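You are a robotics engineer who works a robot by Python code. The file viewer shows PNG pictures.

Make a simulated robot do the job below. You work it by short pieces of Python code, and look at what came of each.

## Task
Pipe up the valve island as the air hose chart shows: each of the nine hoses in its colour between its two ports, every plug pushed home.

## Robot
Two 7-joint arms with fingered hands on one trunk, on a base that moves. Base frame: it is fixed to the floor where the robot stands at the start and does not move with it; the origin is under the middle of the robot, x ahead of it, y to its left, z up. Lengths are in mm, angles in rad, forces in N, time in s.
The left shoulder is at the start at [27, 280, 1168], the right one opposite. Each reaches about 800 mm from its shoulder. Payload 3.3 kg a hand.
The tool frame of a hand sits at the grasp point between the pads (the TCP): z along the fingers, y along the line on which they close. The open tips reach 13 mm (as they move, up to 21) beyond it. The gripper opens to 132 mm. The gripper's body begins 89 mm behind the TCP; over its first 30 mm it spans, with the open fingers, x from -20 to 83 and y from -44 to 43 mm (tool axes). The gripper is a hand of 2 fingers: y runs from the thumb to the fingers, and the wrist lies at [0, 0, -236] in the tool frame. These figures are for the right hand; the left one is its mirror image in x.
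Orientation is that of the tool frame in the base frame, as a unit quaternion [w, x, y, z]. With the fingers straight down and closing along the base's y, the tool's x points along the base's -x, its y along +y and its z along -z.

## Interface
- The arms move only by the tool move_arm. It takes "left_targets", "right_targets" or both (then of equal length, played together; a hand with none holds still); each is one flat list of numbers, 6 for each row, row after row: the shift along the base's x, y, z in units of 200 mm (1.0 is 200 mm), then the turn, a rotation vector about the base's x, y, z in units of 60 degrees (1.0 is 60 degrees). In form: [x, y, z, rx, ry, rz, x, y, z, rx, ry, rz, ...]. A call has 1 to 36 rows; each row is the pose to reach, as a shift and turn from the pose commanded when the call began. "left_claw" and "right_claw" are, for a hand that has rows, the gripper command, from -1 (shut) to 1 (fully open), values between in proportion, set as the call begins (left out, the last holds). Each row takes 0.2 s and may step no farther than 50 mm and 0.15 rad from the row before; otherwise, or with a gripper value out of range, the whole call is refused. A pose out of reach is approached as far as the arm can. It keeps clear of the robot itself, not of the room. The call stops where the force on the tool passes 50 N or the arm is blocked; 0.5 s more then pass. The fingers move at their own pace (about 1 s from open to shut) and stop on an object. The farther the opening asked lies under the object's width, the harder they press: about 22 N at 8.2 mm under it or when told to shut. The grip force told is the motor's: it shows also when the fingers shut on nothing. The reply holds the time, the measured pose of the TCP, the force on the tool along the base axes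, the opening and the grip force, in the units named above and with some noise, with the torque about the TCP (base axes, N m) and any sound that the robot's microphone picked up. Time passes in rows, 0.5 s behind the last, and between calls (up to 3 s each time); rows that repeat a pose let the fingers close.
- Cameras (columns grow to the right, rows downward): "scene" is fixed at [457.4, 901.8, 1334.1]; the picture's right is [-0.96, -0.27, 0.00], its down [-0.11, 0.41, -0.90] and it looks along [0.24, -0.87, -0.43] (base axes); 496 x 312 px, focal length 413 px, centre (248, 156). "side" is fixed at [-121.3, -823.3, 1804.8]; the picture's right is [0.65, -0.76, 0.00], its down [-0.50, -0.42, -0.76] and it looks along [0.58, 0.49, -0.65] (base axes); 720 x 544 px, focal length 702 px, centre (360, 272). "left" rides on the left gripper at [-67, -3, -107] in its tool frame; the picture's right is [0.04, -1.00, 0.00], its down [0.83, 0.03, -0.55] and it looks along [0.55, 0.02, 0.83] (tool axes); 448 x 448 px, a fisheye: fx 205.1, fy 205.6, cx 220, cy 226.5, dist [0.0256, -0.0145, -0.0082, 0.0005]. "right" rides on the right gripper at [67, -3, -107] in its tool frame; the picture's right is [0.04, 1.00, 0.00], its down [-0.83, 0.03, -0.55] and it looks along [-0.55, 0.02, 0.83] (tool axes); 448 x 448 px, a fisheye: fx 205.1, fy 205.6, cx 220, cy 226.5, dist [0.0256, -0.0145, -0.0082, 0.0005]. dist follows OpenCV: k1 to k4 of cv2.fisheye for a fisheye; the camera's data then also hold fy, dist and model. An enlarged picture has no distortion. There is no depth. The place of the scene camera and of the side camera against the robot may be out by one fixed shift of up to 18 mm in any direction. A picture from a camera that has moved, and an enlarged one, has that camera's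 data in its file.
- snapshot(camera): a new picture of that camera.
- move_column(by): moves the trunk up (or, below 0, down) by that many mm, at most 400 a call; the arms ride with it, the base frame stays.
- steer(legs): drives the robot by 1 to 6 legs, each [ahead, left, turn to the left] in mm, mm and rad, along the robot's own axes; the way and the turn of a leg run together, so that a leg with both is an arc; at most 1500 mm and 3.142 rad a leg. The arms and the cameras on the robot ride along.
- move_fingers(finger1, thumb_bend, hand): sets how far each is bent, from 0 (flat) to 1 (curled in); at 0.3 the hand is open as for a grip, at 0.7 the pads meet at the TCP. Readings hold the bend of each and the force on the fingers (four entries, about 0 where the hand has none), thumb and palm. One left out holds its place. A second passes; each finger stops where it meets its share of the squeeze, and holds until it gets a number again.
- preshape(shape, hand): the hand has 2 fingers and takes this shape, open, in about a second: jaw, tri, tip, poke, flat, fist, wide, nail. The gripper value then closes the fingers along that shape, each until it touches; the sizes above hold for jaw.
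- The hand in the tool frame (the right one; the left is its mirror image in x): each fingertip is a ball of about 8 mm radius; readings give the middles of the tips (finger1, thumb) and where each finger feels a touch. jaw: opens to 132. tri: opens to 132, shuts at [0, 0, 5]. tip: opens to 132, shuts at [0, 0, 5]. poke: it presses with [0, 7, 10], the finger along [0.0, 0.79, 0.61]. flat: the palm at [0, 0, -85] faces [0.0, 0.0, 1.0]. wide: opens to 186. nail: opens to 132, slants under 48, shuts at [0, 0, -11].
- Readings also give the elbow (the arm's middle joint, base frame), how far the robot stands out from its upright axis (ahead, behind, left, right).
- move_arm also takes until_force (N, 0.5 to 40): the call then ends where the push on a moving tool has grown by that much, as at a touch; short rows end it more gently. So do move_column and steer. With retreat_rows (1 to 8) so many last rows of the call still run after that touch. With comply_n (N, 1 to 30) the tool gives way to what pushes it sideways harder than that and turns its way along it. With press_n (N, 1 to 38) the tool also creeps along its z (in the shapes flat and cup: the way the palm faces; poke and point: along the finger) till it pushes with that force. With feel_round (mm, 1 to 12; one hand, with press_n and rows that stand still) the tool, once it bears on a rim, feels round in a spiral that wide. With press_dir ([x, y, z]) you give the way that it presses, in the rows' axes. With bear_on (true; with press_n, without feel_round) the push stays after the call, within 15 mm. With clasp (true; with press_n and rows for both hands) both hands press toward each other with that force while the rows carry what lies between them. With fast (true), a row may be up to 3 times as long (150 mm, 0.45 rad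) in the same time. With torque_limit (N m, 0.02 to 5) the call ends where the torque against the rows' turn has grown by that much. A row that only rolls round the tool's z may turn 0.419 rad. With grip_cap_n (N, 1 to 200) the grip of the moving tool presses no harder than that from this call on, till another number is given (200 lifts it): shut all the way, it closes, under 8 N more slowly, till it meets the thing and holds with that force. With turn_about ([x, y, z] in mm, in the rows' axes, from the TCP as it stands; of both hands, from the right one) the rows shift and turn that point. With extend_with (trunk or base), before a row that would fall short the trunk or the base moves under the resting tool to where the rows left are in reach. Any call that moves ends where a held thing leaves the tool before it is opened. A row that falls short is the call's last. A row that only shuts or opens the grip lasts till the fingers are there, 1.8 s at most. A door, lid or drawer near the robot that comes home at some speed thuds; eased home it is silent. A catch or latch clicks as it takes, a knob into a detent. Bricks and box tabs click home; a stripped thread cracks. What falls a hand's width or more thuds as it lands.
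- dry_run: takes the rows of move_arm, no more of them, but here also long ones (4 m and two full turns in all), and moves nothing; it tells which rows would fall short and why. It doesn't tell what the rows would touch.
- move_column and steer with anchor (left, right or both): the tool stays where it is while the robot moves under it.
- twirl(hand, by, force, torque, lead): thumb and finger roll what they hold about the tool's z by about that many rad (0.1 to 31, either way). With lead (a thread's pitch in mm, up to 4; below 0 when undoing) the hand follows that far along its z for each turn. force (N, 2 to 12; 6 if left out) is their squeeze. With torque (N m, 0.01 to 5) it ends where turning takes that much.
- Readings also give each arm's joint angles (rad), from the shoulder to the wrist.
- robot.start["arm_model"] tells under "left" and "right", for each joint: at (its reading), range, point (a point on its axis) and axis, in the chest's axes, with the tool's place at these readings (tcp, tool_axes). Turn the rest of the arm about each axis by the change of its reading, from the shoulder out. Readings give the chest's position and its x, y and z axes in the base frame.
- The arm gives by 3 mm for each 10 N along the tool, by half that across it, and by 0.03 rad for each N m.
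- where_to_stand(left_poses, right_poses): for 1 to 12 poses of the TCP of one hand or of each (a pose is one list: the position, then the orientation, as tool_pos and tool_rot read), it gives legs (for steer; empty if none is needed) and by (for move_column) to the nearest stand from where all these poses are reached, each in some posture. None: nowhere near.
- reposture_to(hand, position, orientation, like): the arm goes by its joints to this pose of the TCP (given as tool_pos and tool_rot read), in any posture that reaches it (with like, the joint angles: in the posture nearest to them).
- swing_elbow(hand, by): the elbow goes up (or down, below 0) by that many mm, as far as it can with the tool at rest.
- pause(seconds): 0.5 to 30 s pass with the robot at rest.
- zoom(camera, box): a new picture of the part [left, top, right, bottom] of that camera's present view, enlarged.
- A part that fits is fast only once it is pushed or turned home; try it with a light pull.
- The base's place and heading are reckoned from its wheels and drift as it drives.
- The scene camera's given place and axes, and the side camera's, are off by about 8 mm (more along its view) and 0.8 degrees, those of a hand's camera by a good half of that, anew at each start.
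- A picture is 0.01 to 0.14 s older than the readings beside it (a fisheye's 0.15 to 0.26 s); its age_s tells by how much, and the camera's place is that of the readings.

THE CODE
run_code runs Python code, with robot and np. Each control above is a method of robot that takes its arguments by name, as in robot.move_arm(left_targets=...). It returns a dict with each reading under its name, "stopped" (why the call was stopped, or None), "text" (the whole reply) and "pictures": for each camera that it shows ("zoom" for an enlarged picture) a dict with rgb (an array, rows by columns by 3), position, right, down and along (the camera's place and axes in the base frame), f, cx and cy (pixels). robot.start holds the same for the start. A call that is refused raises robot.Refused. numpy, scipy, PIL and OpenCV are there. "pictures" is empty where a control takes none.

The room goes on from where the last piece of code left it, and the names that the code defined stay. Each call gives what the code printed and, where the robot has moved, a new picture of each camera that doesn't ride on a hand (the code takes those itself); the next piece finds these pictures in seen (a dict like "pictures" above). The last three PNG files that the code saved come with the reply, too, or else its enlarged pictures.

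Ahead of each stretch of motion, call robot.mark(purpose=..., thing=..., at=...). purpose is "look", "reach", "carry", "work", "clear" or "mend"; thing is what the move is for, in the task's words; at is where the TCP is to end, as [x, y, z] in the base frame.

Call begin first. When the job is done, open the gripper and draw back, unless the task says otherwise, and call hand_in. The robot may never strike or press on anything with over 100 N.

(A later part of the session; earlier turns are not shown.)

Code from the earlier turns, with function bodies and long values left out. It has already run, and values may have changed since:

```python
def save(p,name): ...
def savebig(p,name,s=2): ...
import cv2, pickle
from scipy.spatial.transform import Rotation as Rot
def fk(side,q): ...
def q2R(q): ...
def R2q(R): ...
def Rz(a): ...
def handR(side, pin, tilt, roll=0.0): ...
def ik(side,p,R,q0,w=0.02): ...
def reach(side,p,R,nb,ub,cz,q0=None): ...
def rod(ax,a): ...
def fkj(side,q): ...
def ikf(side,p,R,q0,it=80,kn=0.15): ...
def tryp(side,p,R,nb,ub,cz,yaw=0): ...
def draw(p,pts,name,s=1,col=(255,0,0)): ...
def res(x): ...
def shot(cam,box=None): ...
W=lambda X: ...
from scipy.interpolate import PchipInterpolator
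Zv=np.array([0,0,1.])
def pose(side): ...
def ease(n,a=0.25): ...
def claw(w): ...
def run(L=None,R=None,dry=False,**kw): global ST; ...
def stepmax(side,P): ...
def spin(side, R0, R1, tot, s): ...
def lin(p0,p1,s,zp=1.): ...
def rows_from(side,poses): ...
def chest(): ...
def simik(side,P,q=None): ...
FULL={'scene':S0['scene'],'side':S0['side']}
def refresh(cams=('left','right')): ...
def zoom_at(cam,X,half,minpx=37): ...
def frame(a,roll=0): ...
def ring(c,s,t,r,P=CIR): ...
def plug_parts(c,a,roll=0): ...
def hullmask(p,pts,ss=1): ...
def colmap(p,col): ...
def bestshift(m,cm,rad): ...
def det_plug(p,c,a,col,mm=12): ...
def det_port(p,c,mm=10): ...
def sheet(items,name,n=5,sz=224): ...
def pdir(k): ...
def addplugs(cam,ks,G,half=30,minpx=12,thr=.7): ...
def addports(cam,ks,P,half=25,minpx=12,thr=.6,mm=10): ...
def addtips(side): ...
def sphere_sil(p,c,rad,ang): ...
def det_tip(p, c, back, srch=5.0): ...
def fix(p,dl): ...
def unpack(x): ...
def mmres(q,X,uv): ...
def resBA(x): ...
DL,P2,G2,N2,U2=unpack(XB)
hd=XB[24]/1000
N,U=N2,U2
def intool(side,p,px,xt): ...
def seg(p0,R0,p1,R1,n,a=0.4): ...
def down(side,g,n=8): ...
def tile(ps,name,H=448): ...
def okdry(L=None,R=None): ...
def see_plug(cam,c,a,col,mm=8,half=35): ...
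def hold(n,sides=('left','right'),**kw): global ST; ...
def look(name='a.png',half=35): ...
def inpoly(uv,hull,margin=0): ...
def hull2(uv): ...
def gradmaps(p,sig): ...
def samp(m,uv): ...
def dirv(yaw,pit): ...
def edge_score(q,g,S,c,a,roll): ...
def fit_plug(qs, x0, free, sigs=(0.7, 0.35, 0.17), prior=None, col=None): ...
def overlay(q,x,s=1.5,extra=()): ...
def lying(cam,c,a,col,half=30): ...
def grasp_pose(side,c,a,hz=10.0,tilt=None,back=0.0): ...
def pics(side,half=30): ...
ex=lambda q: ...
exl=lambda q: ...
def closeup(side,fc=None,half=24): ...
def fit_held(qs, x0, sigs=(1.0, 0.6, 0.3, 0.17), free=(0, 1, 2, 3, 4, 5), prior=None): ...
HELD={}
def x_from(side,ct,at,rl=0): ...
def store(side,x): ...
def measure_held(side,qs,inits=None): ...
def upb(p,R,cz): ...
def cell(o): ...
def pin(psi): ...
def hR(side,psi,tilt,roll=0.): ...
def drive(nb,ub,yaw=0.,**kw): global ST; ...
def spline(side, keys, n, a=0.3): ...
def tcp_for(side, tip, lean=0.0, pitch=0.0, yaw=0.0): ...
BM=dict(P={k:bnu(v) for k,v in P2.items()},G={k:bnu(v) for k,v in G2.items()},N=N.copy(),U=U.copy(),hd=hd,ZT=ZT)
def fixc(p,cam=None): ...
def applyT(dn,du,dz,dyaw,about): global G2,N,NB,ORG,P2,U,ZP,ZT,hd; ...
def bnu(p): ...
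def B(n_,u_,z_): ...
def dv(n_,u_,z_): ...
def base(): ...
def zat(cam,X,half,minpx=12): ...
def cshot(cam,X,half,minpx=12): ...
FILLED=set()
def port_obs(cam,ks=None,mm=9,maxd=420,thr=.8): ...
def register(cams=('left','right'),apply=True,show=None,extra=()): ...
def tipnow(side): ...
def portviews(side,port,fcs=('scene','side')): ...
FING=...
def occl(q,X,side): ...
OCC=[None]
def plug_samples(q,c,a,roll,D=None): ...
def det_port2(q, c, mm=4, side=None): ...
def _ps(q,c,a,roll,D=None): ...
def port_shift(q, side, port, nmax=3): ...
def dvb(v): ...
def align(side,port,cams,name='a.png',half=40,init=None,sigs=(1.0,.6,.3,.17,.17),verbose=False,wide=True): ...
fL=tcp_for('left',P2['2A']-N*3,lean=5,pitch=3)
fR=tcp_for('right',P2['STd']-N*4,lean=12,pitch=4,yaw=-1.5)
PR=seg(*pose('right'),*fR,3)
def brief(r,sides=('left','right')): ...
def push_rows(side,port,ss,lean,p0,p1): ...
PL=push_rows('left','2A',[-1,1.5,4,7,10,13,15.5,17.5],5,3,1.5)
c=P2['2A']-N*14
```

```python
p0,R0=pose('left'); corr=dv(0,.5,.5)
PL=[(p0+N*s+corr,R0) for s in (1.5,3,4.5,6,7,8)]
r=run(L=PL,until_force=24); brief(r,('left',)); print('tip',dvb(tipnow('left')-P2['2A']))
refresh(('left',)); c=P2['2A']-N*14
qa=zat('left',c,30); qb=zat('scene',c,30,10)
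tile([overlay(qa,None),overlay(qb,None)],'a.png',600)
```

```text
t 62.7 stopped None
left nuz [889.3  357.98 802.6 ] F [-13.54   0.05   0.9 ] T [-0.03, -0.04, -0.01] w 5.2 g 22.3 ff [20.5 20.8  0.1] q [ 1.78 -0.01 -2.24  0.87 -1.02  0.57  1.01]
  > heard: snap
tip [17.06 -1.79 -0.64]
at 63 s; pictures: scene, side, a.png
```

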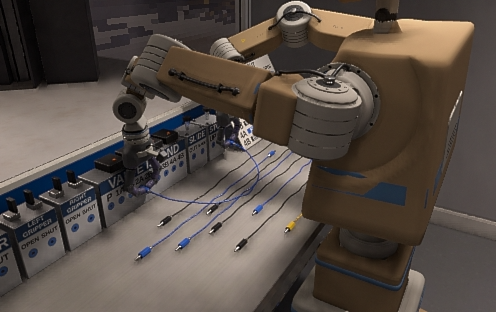

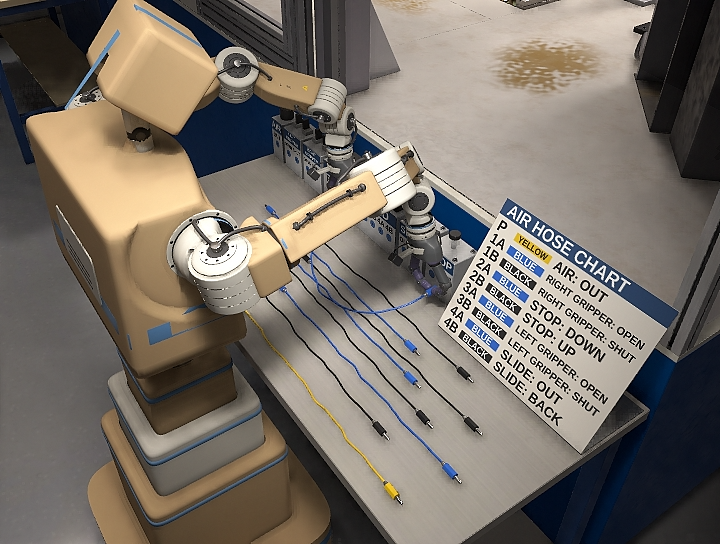

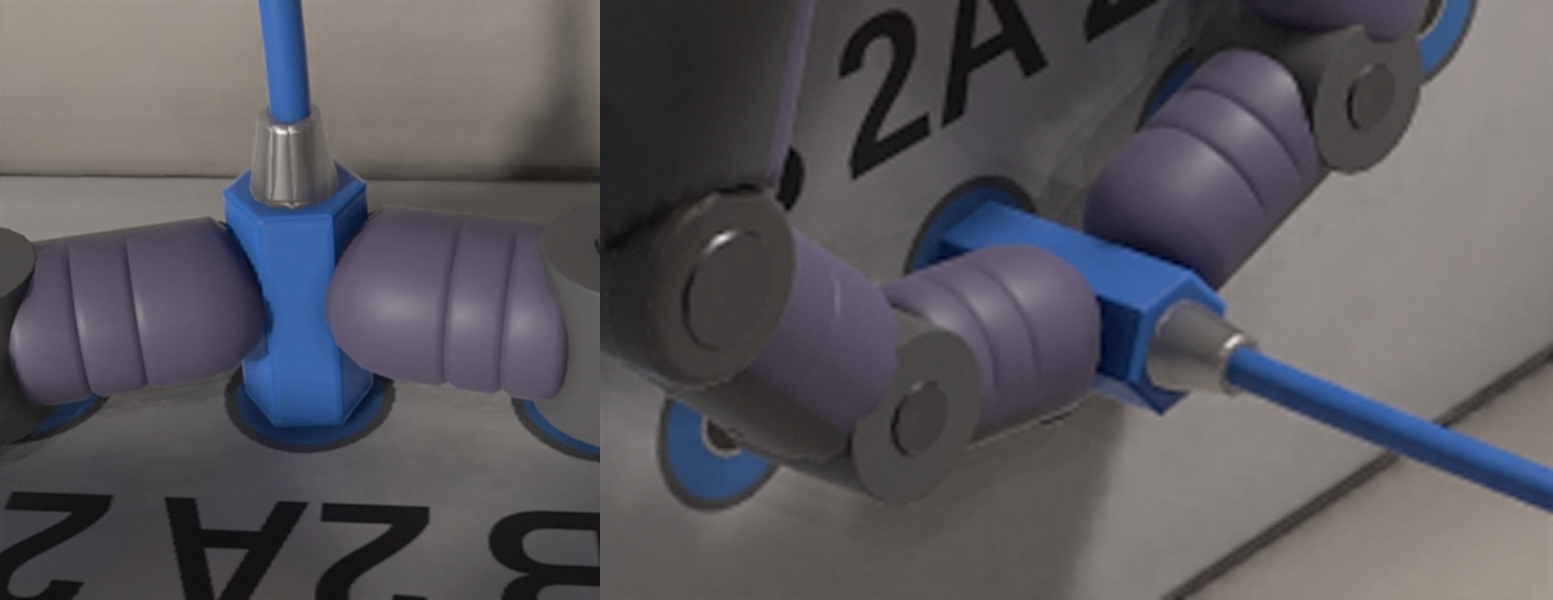

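```python
p0,R0=pose('left')
robot.mark(purpose='work',thing='blue hose plug in 2A',at=[float(v) for v in p0-N*2])
r=run(L=[(p0-N*s,R0) for s in (3,5.5,5.5,5.5)]); brief(r,('left',)); print('tip',dvb(tipnow('left')-P2['2A']))
refresh(('left',)); c=P2['2A']-N*14
qa=zat('left',c,30); qb=zat('scene',c,30,10)
tile([overlay(qa,None),overlay(qb,None)],'a.png',500)
```

```text
t 64.0 stopped None
left nuz [889.77 358.84 803.9 ] F [ 2.82  0.15 -0.53] T [0.01, 0.01, 0.0] w 4.8 g 21.9 ff [14.9 15.   0. ] q [ 1.79  0.02 -2.22  0.92 -1.02  0.53  1.03]
tip [17.5  -0.92  0.78]
at 64 s; pictures: scene, side, a.png
```

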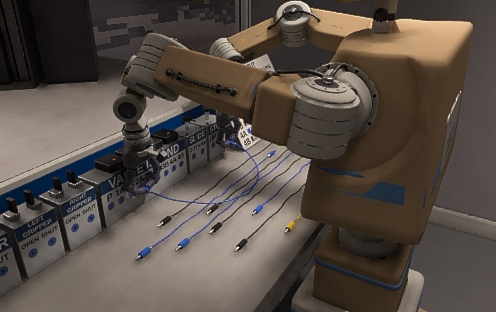

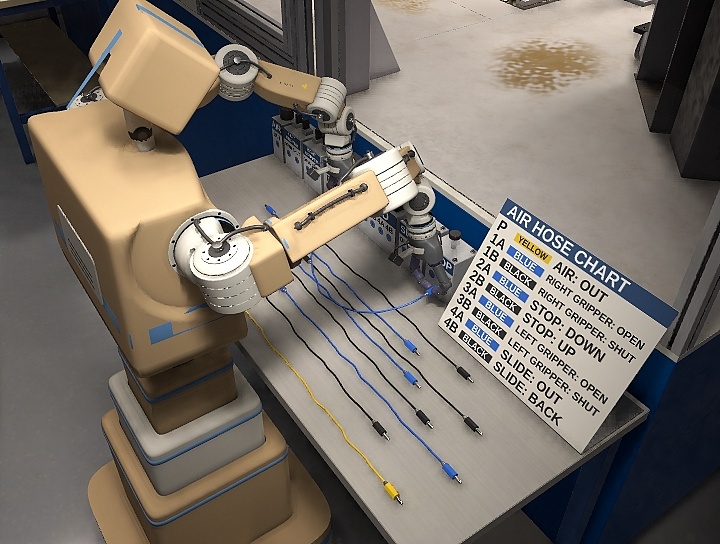

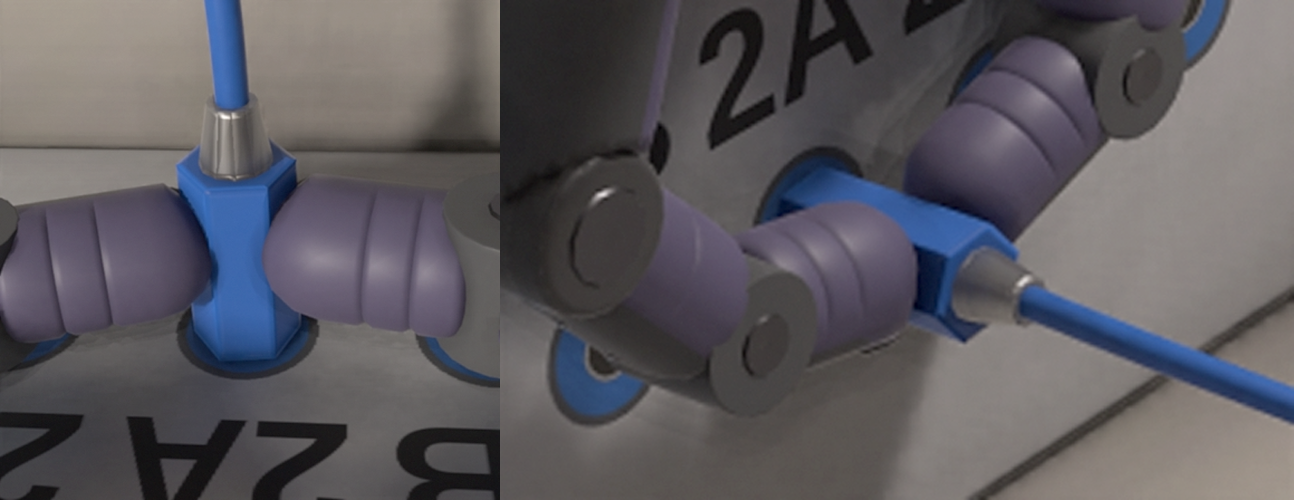

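```python
FILLED.add('2A'); PT=4.0
def hover_pose(side,k,hz=60,back=5.):
    return grasp_pose(side,G2[k],pdir(k),hz,tilt=np.radians(PT),back=back)
def leave(side,end,n=12,up=28,wait=2,mid=None):
    p0,R0=pose(side); k1=p0-R0[:,2]*up-N*5; b1=bnu(k1); be=bnu(end[0])
    Rm=Rot.from_rotvec(Rot.from_matrix(end[1]@R0.T).as_rotvec()*.45).as_matrix()@R0
    km=mid if mid is not None else B(min(b1[0]-55,(b1[0]+be[0])/2),b1[1]+(be[1]-b1[1])*.45,max(b1[2],be[2])+22)
    return [(p0,R0)]*wait+spline(side,[(.2,k1,R0),(.56,km,Rm),(1,*end)],n,a=.2)
hL=hover_pose('left','2L'); PL=leave('left',hL,18); print(stepmax('left',PL))
if okdry(L=PL+[hover_pose('left','2L',8)]):
    robot.mark(purpose='clear',thing='blue hose plug in 2A',at=[float(v) for v in hL[0]])
    r=run(L=PL,left_claw=claw(20)); brief(r)
xr,qr=align('right','STd',['right','scene','side'],'b.png',half=34)
c=P2['2A']-N*20; tile([overlay(zat('scene',c,45,10),None)],'a.png',500)
```

```text
(np.float64(13.490569657521032), np.float64(0.1658724044830109))
Traceback (most recent call last):
  File "code60", line 13, in <module>
    r=run(L=PL,left_claw=claw(20)); brief(r)
  File "code17", line 27, in run
    r=robot.move_arm(**a,**kw); ST=r; LOG.append({k:v for k,v in r.items() if k!='pictures'}); return r
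Refused: row 10 steps farther than a row can; nothing moved
at 64 s; pictures: scene, side
```

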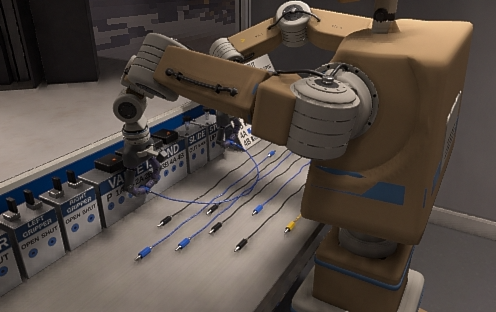

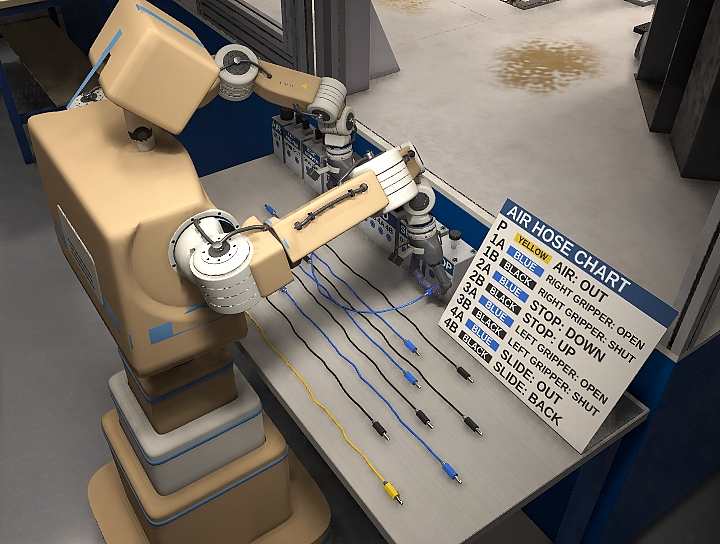

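```python
def dense(side,keys,start=None,m=240):
    p0,R0=start or pose(side); ts=[0]+[k[0] for k in keys]; ps=np.array([bnu(p0)]+[bnu(k[1]) for k in keys])
    vs=np.array([np.zeros(3)]+[Rot.from_matrix(k[2]@R0.T).as_rotvec() for k in keys])
    fp=PchipInterpolator(ts,ps); fr=PchipInterpolator(ts,vs)
    return lambda t:(B(*fp(t)),Rot.from_rotvec(fr(t)).as_matrix()@R0)
def timed(fs,vmax=30.,wmax=.135,slow0=.35,slow1=.35,vfun=None):
    T=np.linspace(0,1,201); cost=np.zeros(200)
    for f in fs:
        P=[f(t) for t in T]
        cost=np.maximum(cost,[max(np.linalg.norm(P[i+1][0]-P[i][0])/(vmax if vfun is None else vfun(T[i])),np.linalg.norm(cv2.Rodrigues(P[i+1][1]@P[i][1].T)[0])/wmax) for i in range(200)])
    s=np.r_[0,np.cumsum(cost+1e-9)]; mid=(s[1:]+s[:-1])/2
    sp=np.minimum(1,np.minimum(slow0+.55*mid,slow1+.55*(s[-1]-mid))); tt=np.r_[0,np.cumsum((cost+1e-9)/sp)]; n=int(np.ceil(tt[-1]))
    ts=np.interp(np.arange(1,n+1)/n*tt[-1],tt,T)
    return [[f(t) for t in ts] for f in fs]
def hand_spheres(side,w=6.):
    S=[]; o=(w-6)/2
    for F in FING:
        F=F+np.sign(F[:,1:2])*np.array([[0,o,0],[0,o*.8,0],[0,o*.45,0],[0,0,0]])
        for i,(n_,r_) in enumerate(((5,8.8),(5,9.3),(6,10.5))):
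            for k in np.linspace(0,1,n_): S.append([*(F[i]+(F[i+1]-F[i])*k),r_])
        for j in (1,2):
            for xx in(-2,2): S.append([*(F[j]+[xx,0,0]),9.8])
    for y in np.linspace(-32,32,5):
        for x in (-12,12):
            for z in (-97,-115,-135): S.append([x,y,z,12])
    sg=1 if side=='right' else -1
    for p in ([67*sg,-3,-107,20],[45*sg,0,-115,10],[0,0,-175,40],[0,0,-236,48]): S.append(p)
    return np.array(S,float)
def boxd(X,lo,hi): return np.linalg.norm(np.maximum(np.maximum(lo-X,X-hi),0),axis=1)-np.maximum(np.minimum(X-lo,hi-X).min(1),0)
def clearance(side,P,w=6.,skip=()):
    S=hand_spheres(side,w); out={}
    for i,(p,R) in enumerate(P):
        X=np.array([bnu(x_) for x_ in p+S[:,:3]@R.T]); r_=S[:,3]
        d={'box':boxd(X,np.array([904.4,-21,700]),np.array([975,740,884.7])),'valve':boxd(X,np.array([917,185,700]),np.array([975,440,907])),'knob':boxd(X,np.array([925,5,700]),np.array([975,735,926]))}
        dn=(848+(X[:,2]-764)*.563-X[:,0])*.871; du=X[:,1]+50; d['chart']=np.where((dn>0)&(du>0),np.hypot(dn,du),np.maximum(dn,du))
        for k in FILLED:
            if k in skip: continue
            c=BM['P'][k]; t=np.clip(X[:,0],c[0]-26,c[0]); d['plug']=np.minimum(d.get('plug',1e3),np.sqrt((X[:,0]-t)**2+(X[:,1]-c[1])**2+(X[:,2]-c[2])**2)-7)
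        for k,v in d.items():
            m=(v-r_).min()
            if m<out.get(k,(1e3,))[0]: out[k]=(round(float(m),1),i)
    return {k:v for k,v in out.items() if v[0]<25}
def leavef(side,end,up=26,mid=None,rise=22):
    p0,R0=pose(side); k1=p0-R0[:,2]*up-N*9; b1=bnu(k1); be=bnu(end[0])
    Rm=Rot.from_rotvec(Rot.from_matrix(end[1]@R0.T).as_rotvec()*.42).as_matrix()@R0
    km=mid if mid is not None else B(min(b1[0]-58,(b1[0]+be[0])/2),b1[1]+(be[1]-b1[1])*.45,max(b1[2],be[2])+rise)
    return dense(side,[(.2,k1,R0),(.56,km,Rm),(1,*end)])
PL=[pose('left')]*2+timed([leavef('left',hL)])[0]; print(len(PL),stepmax('left',PL),clearance('left',PL,20,skip=['2A']))
if okdry(L=PL+[hover_pose('left','2L',8)]):
    robot.mark(purpose='clear',thing='blue hose plug in 2A',at=[float(v) for v in hL[0]])
    r=run(L=PL,left_claw=claw(20)); brief(r)
xr,qr=align('right','STd',['right','scene','side'],'b.png',half=34)
c=P2['2A']-N*20; tile([overlay(zat('scene',c,45,10),None)],'a.png',500)
```

```text
17 (np.float64(21.040459300845395), np.float64(0.12633767496275852)) {'box': (2.7, 1), 'valve': (5.8, 0), 'knob': (13.8, 0)}
t 69.4 stopped None
left nuz [798.59 386.37 807.7 ] F [0.43 0.33 0.6 ] T [0.01, 0.02, -0.02] w 19.7 g 0.0 ff [0. 0. 0.] q [ 1.84  0.2  -2.01  1.48 -1.26  0.22  2.84]
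right nuz [873.45   4.15 802.1 ] F [ 0.01  0.32 -0.5 ] T [0.0, -0.02, -0.01] w 5.3 g 10.1 ff [10.3  9.7  0. ] q [ 1.83  0.02 -2.24  1.1  -1.2   0.3   1.07]
[('right', [('STd', [-0.03, -1.5], 0.7)]), ('scene', [('STu', [0.45, 0.28], 0.58)]), ('side', [('STu', [0.09, 0.08], 0.74)])]
    0.502 tip-port [-4.34  0.24  0.3 ] yaw 0.4 pitch 4.6
    0.502 tip-port [-4.37  0.34  0.32] yaw 0.6 pitch 4.6
    0.501 tip-port [-4.35  0.35  0.32] yaw 0.6 pitch 4.6
right in tool: centre [ 1.61 -2.68 -7.61] ahead -1.6 rel tilt 0.6 rel yaw -0.9 roll 1.3 tip [-27.39  -3.15  -7.28]
at 69 s; pictures: scene, side, b.png, a.png
```

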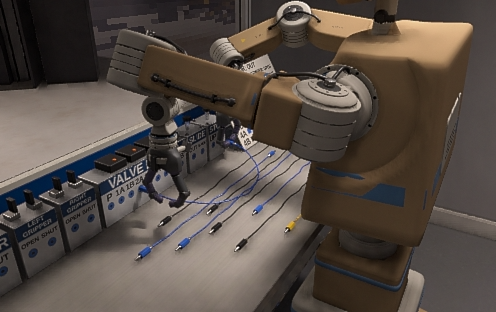

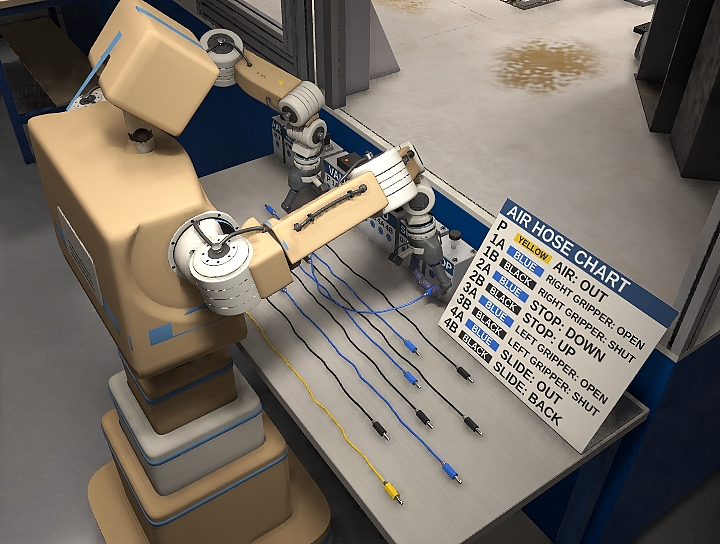

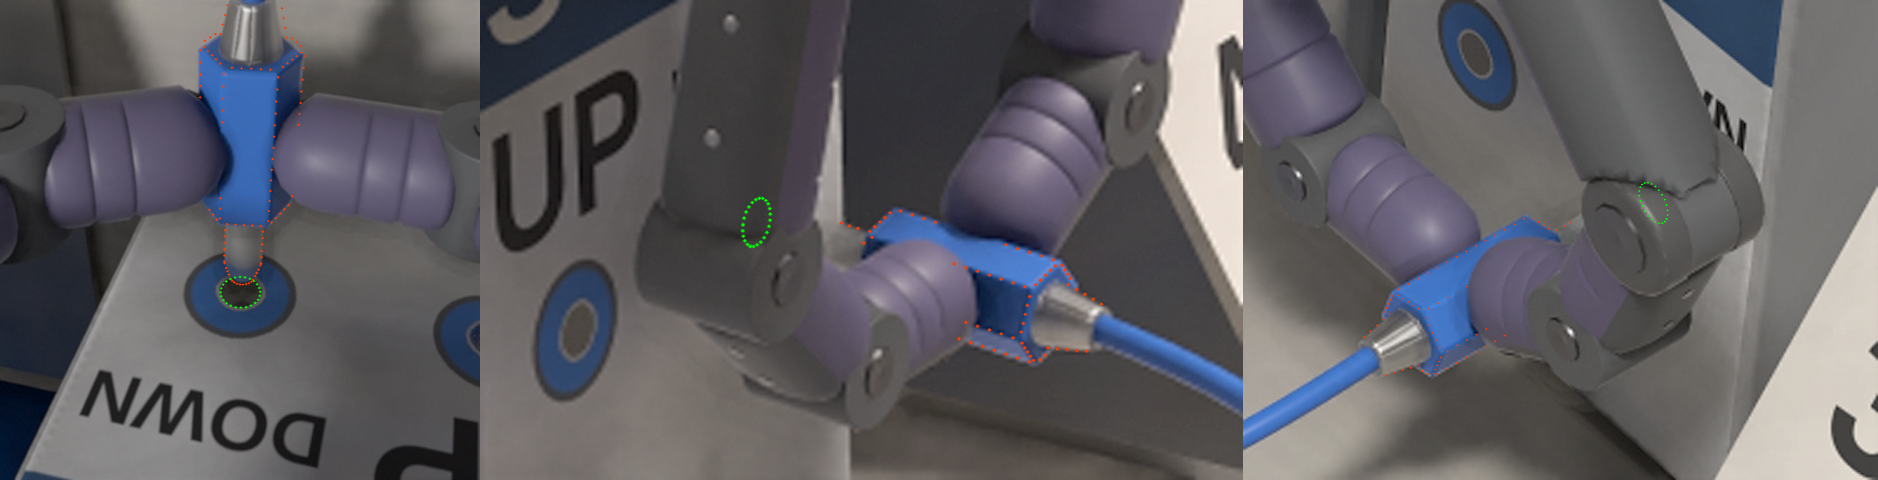

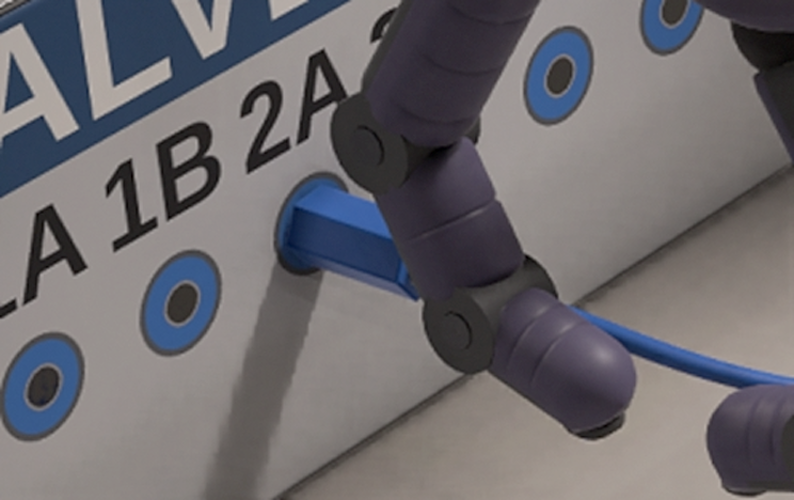

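```python
def push_path(side,port,x,ss,p1=None):
    # x: fitted plug pose. The tip runs along the port's axis; the plug levels out in the grip as it enters.
    p0,R0=pose(side); a=dirv(*np.radians(x[3:5])); tip=x[:3]+29*a; ct,at,_=HELD[side]
    g=29+ct[0]*(1 if side=='left' else -1); pit=x[4]; yaw=x[3]-np.degrees(hd); out=[]
    dp=0 if p1 is None else p1-pit
    for i,s in enumerate(ss):
        k=min(1,(i+1)/2); Rr=Rot.from_rotvec(-U*np.radians(dp)*k-Zv*np.radians(yaw)*k).as_matrix()
        lev=np.clip((s-2)/9,0,1)*g*np.sin(np.radians(pit+dp))*.8
        out.append((P2[port]+N*s+Zv*lev+Rr@(p0-tip),Rr@R0))
    return out
PR=push_path('right','STd',xr,[-1.5,1.5,4.5,8,11.5,14.5,17,19,20.5,21.5])
print(clearance('right',push_path('right','STd',xr,[0,0,10,16])))
if okdry(R=PR):
    robot.mark(purpose='work',thing='blue hose plug in STOP DOWN',at=[float(v) for v in PR[-3][0]])
    r=run(R=PR[:4],until_force=7); brief(r,('right',)); print('tip',dvb(tipnow('right')-P2['STd']))
    if r['stopped'] is None:
        d=pose('right')[0]-PR[3][0]
        r=run(R=[(p+d,R) for p,R in PR[4:]],until_force=24); brief(r,('right',)); print('tip',dvb(tipnow('right')-P2['STd']))
def seatview(side,port,cams,name='a.png'):
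    refresh((side,)); c=P2[port]-N*14; xs=np.r_[P2[port]-N*13,np.degrees(hd),0,x_from(side,*HELD[side])[5]]; ims=[]; OCC[0]=side
    for cam in cams:
        q=zat(cam,c,32,10)
        if q is not None: ims.append(overlay(q,None))
    OCC[0]=None; tile(ims,name,480)
seatview('right','STd',['right','scene','side'])
```

```text
{'box': (-1.3, 3), 'knob': (15.9, 3), 'chart': (7.1, 3)}
t 70.7 stopped None
right nuz [884.62   3.31 802.7 ] F [-5.03  0.11 -0.1 ] T [0.01, 0.01, -0.02] w 5.3 g 18.7 ff [12.2 12.3  0.1] q [ 1.81 -0.03 -2.28  0.98 -1.2   0.36  1.02]
tip [ 6.87 -0.83  0.76]
t 72.2 stopped None
right nuz [896.54   3.11 802.7 ] F [-12.62  -0.62   1.1 ] T [-0.04, -0.06, -0.07] w 5.1 g 21.4 ff [21.6 22.7  0. ] q [ 1.79 -0.07 -2.33  0.86 -1.19  0.42  0.96]
  > heard: snap
tip [18.76 -0.99  0.85]
at 72 s; pictures: scene, side, a.png
```

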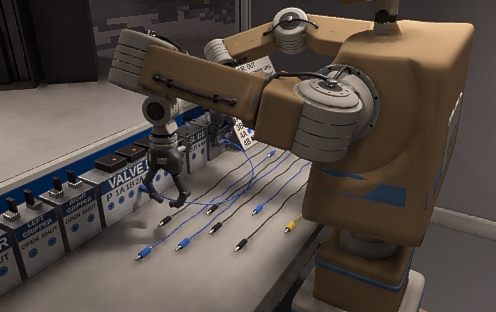

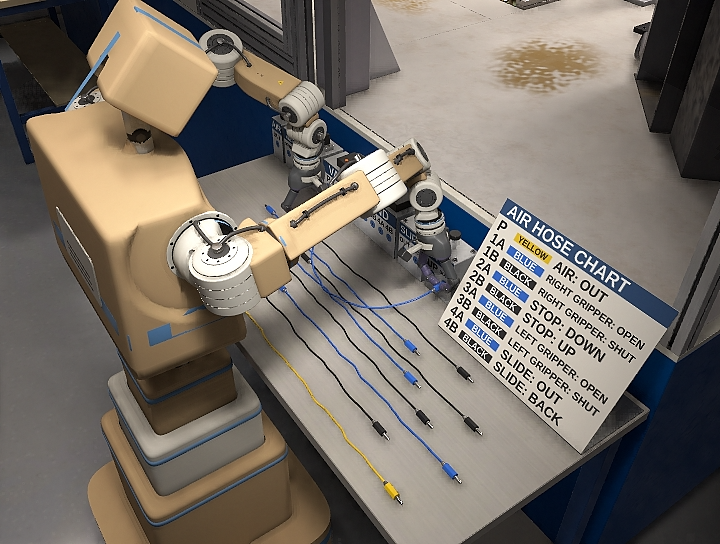

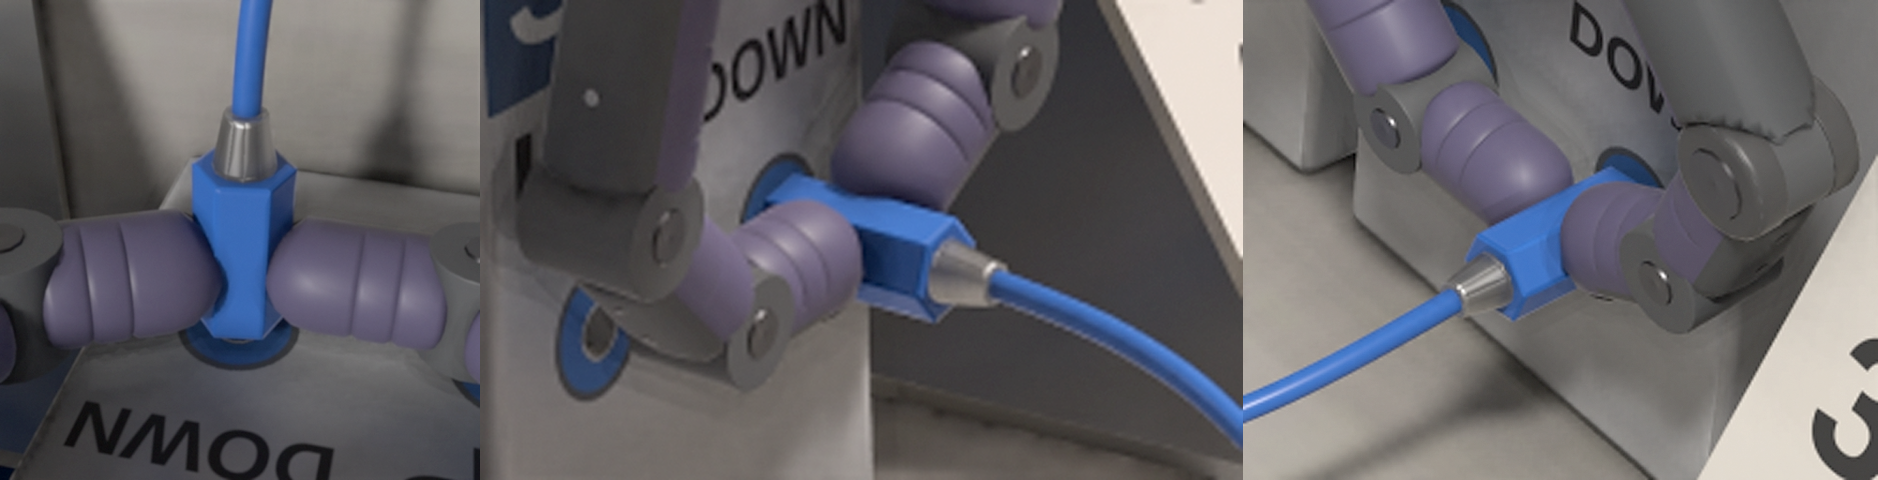

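```python
def seatfit(side,port,cams,name='a.png',roll=None,half=32):
    refresh([c for c in cams if c in('left','right')]); OCC[0]=side; c=P2[port]-N*16; qs=[]
    for cam in cams:
        q=zat(cam,c,half,10)
        if q is None: continue
        qw=zat(cam,P2[port],62,10); FILLED.add(port); ps=port_shift(qw,side,port)
        if ps:
            sh=np.median([p[1] for p in ps],0); q=dict(q); q['position']=q['position']-sh[0]*q['right']-sh[1]*q['down']
        qs.append(q)
    rl=x_from(side,*HELD[side])[5] if roll is None else roll
    res=sorted([fit_plug(qs,np.r_[P2[port]-N*(13+g),np.degrees(hd),0,rl],[0,1,2,3,4,5],sigs=(.8,.5,.3,.17)) for g in (0,1.5,3.5)],key=lambda o:-o[1])
    for x,s in res: print('  seat',port,round(s,3),'front-port',dvb(x[:3]+13*dirv(*np.radians(x[3:5]))-P2[port]),'yaw',round(x[3]-np.degrees(hd),1),'pitch',round(x[4],1),'roll',round(x[5],1))
    tile([overlay(q,res[0][0]) for q in qs],name,480); OCC[0]=None; return res[0][0]
xs_=seatfit('right','STd',['right','scene','side'])
```

```text
seat STd 0.404 front-port [-0.89  0.05  0.01] yaw 0.6 pitch 3.5 roll -9.4
  seat STd 0.404 front-port [-0.79  0.08  0.  ] yaw 0.5 pitch 3.7 roll -8.9
  seat STd 0.404 front-port [-0.82  0.07  0.01] yaw 0.6 pitch 3.6 roll -9.1
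at 72 s; pictures: a.png
```

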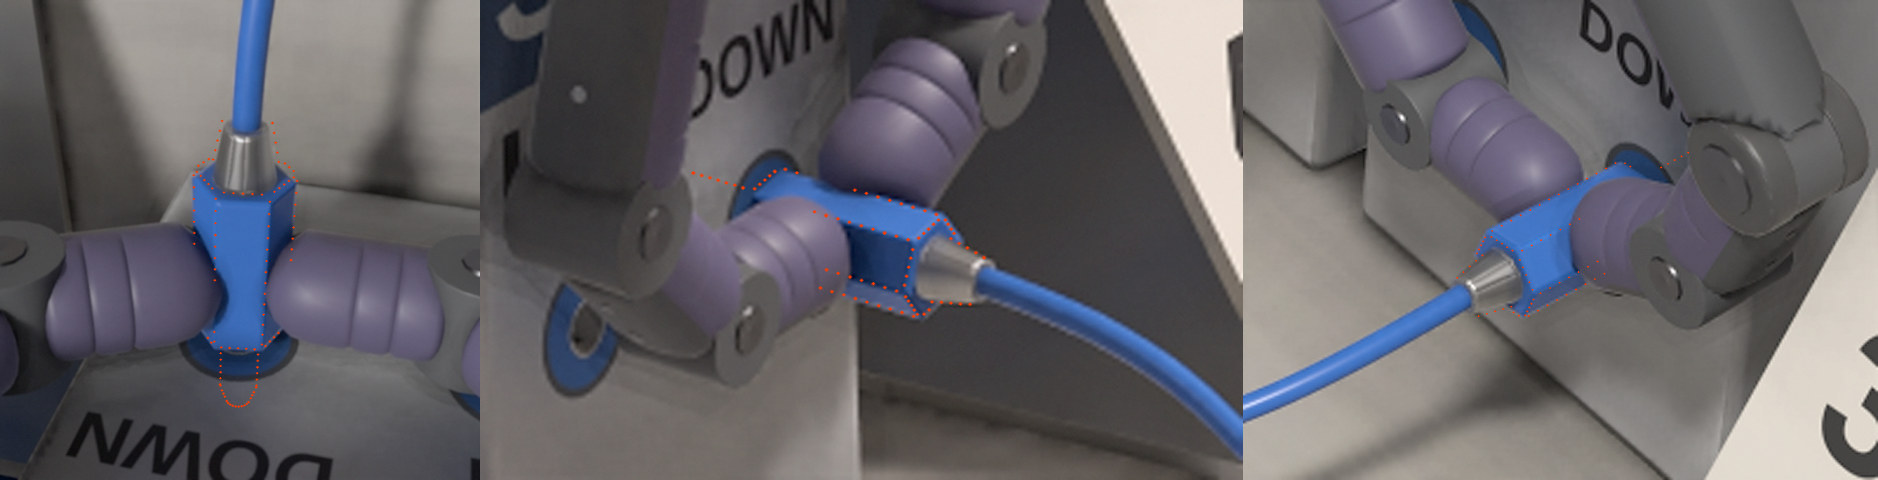

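```python
def pull(side,d=5.5):
    p0,R0=pose(side); P=[(p0-N*s,R0) for s in (d*.55,d,d,d)]
    r=run(**{'L' if side=='left' else 'R':P}); brief(r,(side,)); return r
robot.mark(purpose='work',thing='blue hose plug in STOP DOWN',at=[float(v) for v in pose('right')[0]-N*2])
r=pull('right',5.0)
xs_=seatfit('right','STd',['right','scene','side'])
```

```text
t 73.1 stopped None
right nuz [896.29   3.24 803.1 ] F [-1.01 -1.04 -0.63] T [-0.01, 0.02, -0.01] w 5.1 g 9.4 ff [14.2 14.6  0. ] q [ 1.8  -0.06 -2.3   0.9  -1.19  0.39  0.98]
  seat STd 0.4 front-port [-0.61  0.11 -0.08] yaw 0.7 pitch 3.1 roll -9.2
  seat STd 0.4 front-port [-0.61  0.12 -0.07] yaw 0.7 pitch 3.1 roll -9.3
  seat STd 0.4 front-port [-0.62  0.04 -0.03] yaw 0.5 pitch 3.2 roll -9.3
at 73 s; pictures: scene, side, a.png
```

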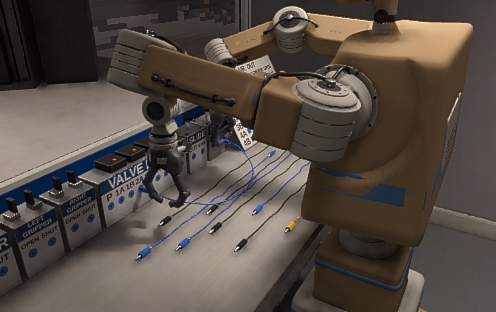

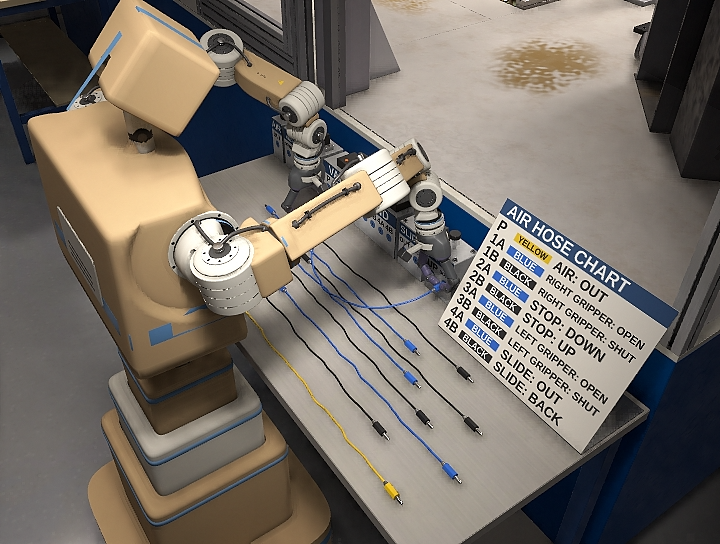

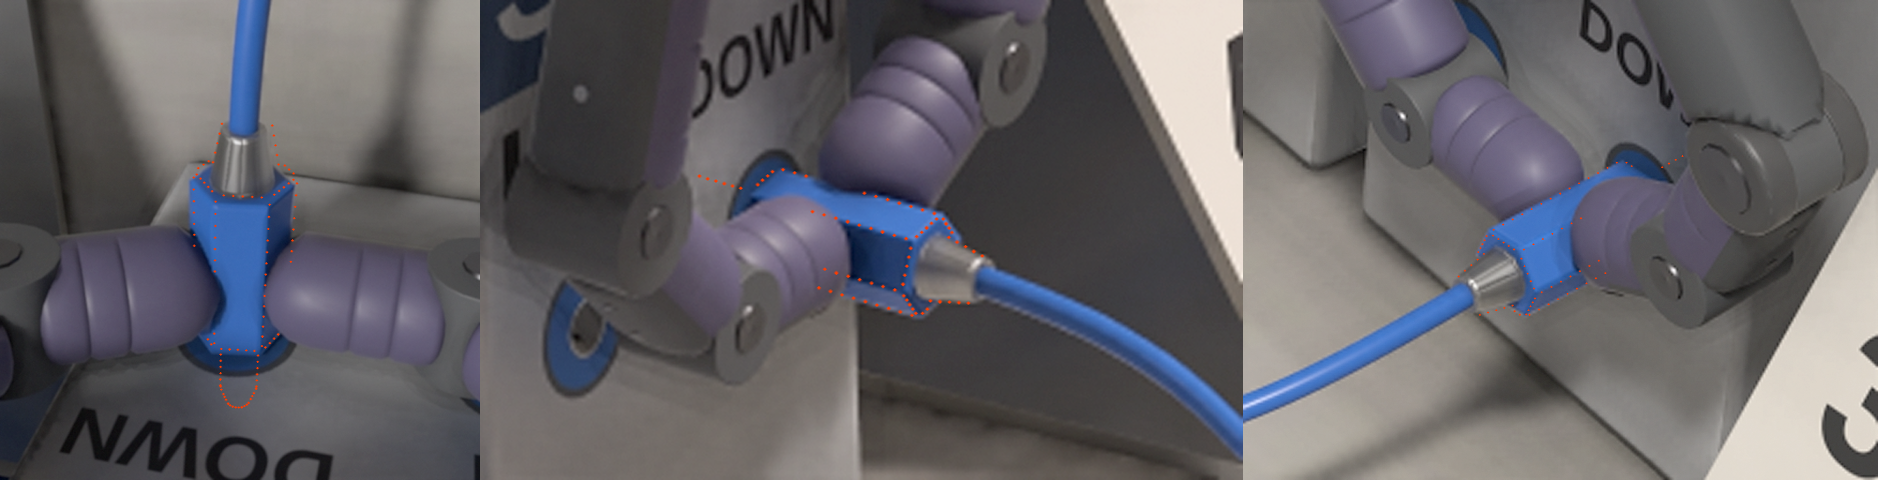

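```python
r=pull('right',2.0); F=dvb(np.array(r.get('right_mean force',r['right_contact_force'])))[0]
if F>1.5:
    hR_=hover_pose('right','2R',50)
    PR=[pose('right')]*2+timed([leavef('right',hR_,mid=B(800,-50,850))])[0]; print(len(PR),stepmax('right',PR),clearance('right',PR,20,skip=['STd']),clearance('right',[hover_pose('right','2R',8)],22))
    if okdry(R=PR+[hover_pose('right','2R',8)]):
        robot.mark(purpose='clear',thing='blue hose plug in STOP DOWN',at=[float(v) for v in hR_[0]])
        r=run(R=PR,right_claw=claw(20)); brief(r)
        OCC[0]=None
        for port,rl in (('STd',-10),('2A',-3)): seatfit(None,port,['scene','side'] if port=='STd' else ['scene'],name=port+'.png',roll=rl)
```

```text
t 74.3 stopped None
right nuz [894.62   4.01 804.3 ] F [ 6.06 -0.14 -0.07] T [0.06, 0.03, -0.03] w 4.8 g 21.7 ff [19.  19.2  0.1] q [ 1.8  -0.05 -2.29  0.93 -1.2   0.38  0.99]
17 (np.float64(26.94377328792529), np.float64(0.12892317193969358)) {'box': (-0.6, 0), 'knob': (16.0, 1), 'chart': (4.8, 0)} {'chart': (3.1, 0)}
t 80.4 stopped None
left nuz [799.5  384.65 808.4 ] F [ 0.52 -0.37 -0.3 ] T [-0.02, -0.02, -0.05] w 19.7 g 0.2 ff [0.1 0.  0. ] q [ 1.84  0.2  -2.01  1.48 -1.26  0.23  2.83]
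right nuz [ 799.86 -177.11  799.8 ] F [ 0.67  0.19 -0.5 ] T [0.01, 0.05, 0.04] w 20.6 g 0.0 ff [0.  0.1 0. ] q [ 1.9   0.73 -2.18  1.54 -1.21  0.17  2.36]
  seat STd 0.257 front-port [  5.53 -14.56  -8.22] yaw -8.7 pitch -3.1 roll -8.4
  seat STd 0.201 front-port [ 3.32 -3.69 -2.42] yaw 5.6 pitch 4.3 roll -10.2
  seat STd 0.184 front-port [ 4.27 -0.02 -0.23] yaw 21.1 pitch 12.5 roll -13.3
  seat 2A 0.342 front-port [-3.68  1.21  0.61] yaw -4.0 pitch -2.6 roll -5.7
  seat 2A 0.295 front-port [0.49 0.11 1.87] yaw 1.2 pitch 5.8 roll -13.4
  seat 2A 0.29 front-port [-1.12  1.18  2.57] yaw 0.1 pitch 4.7 roll -13.5
at 80 s; pictures: scene, side, STd.png, 2A.png
```

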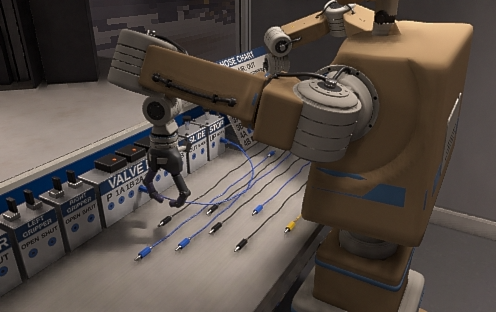

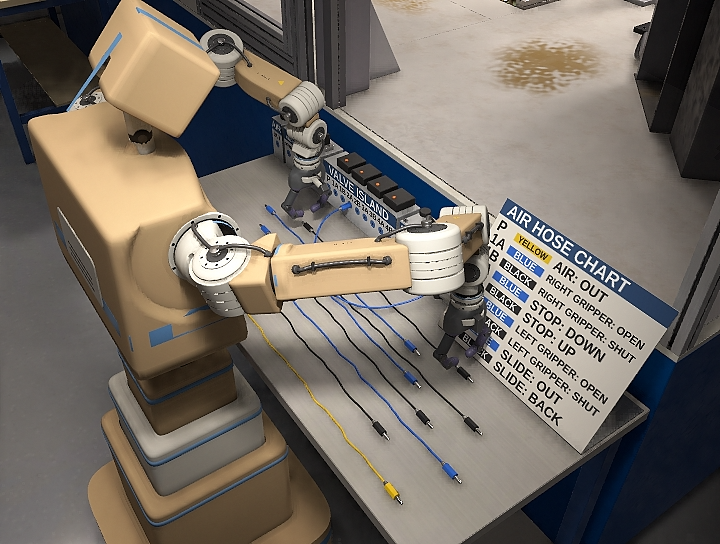

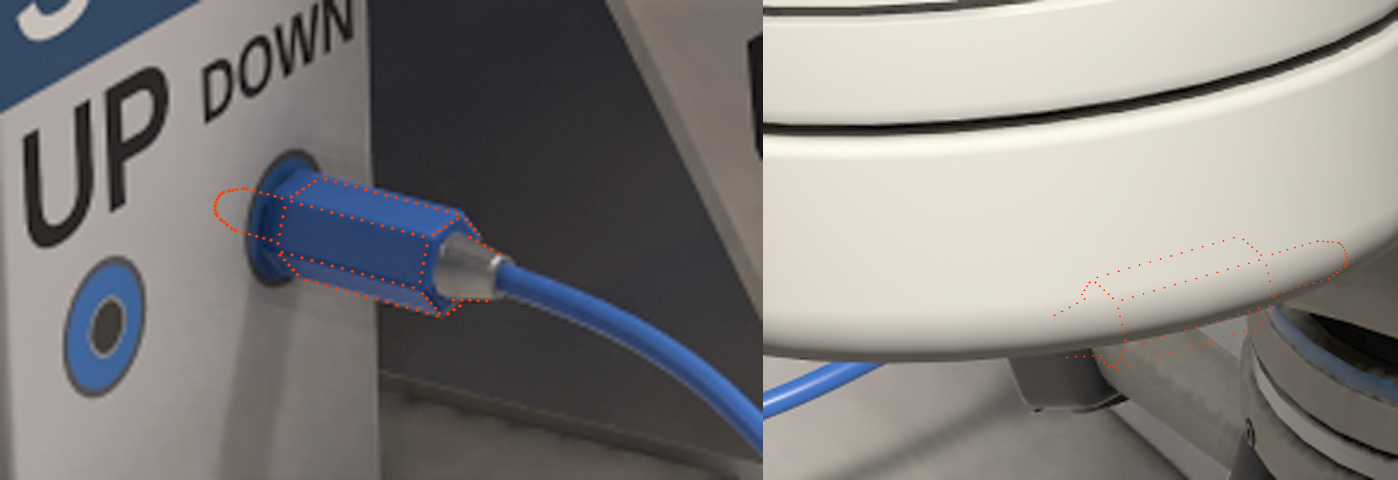

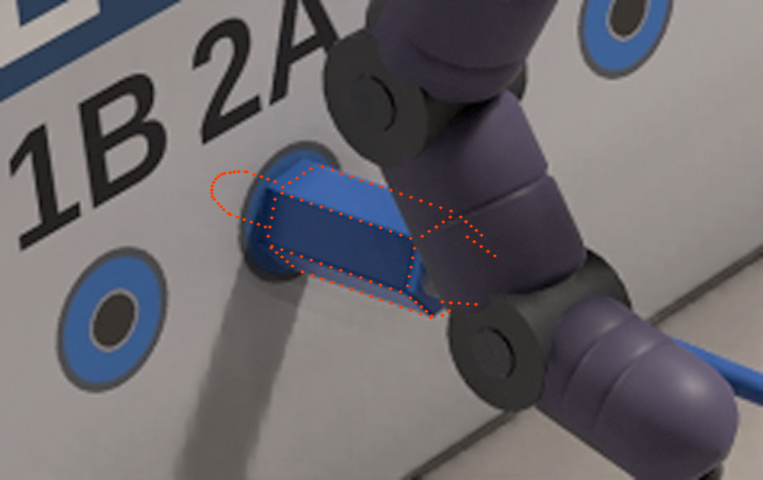

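```python
refresh()
a=shot('scene',[125,120,325,260]); savebig(a,'a.png')
tile([FULL['left'],FULL['right']],'b.png',800)
c=shot('side',[250,190,450,350]); save(c,'c.png')
```

```text
at 80 s; pictures: a.png, b.png, c.png
```

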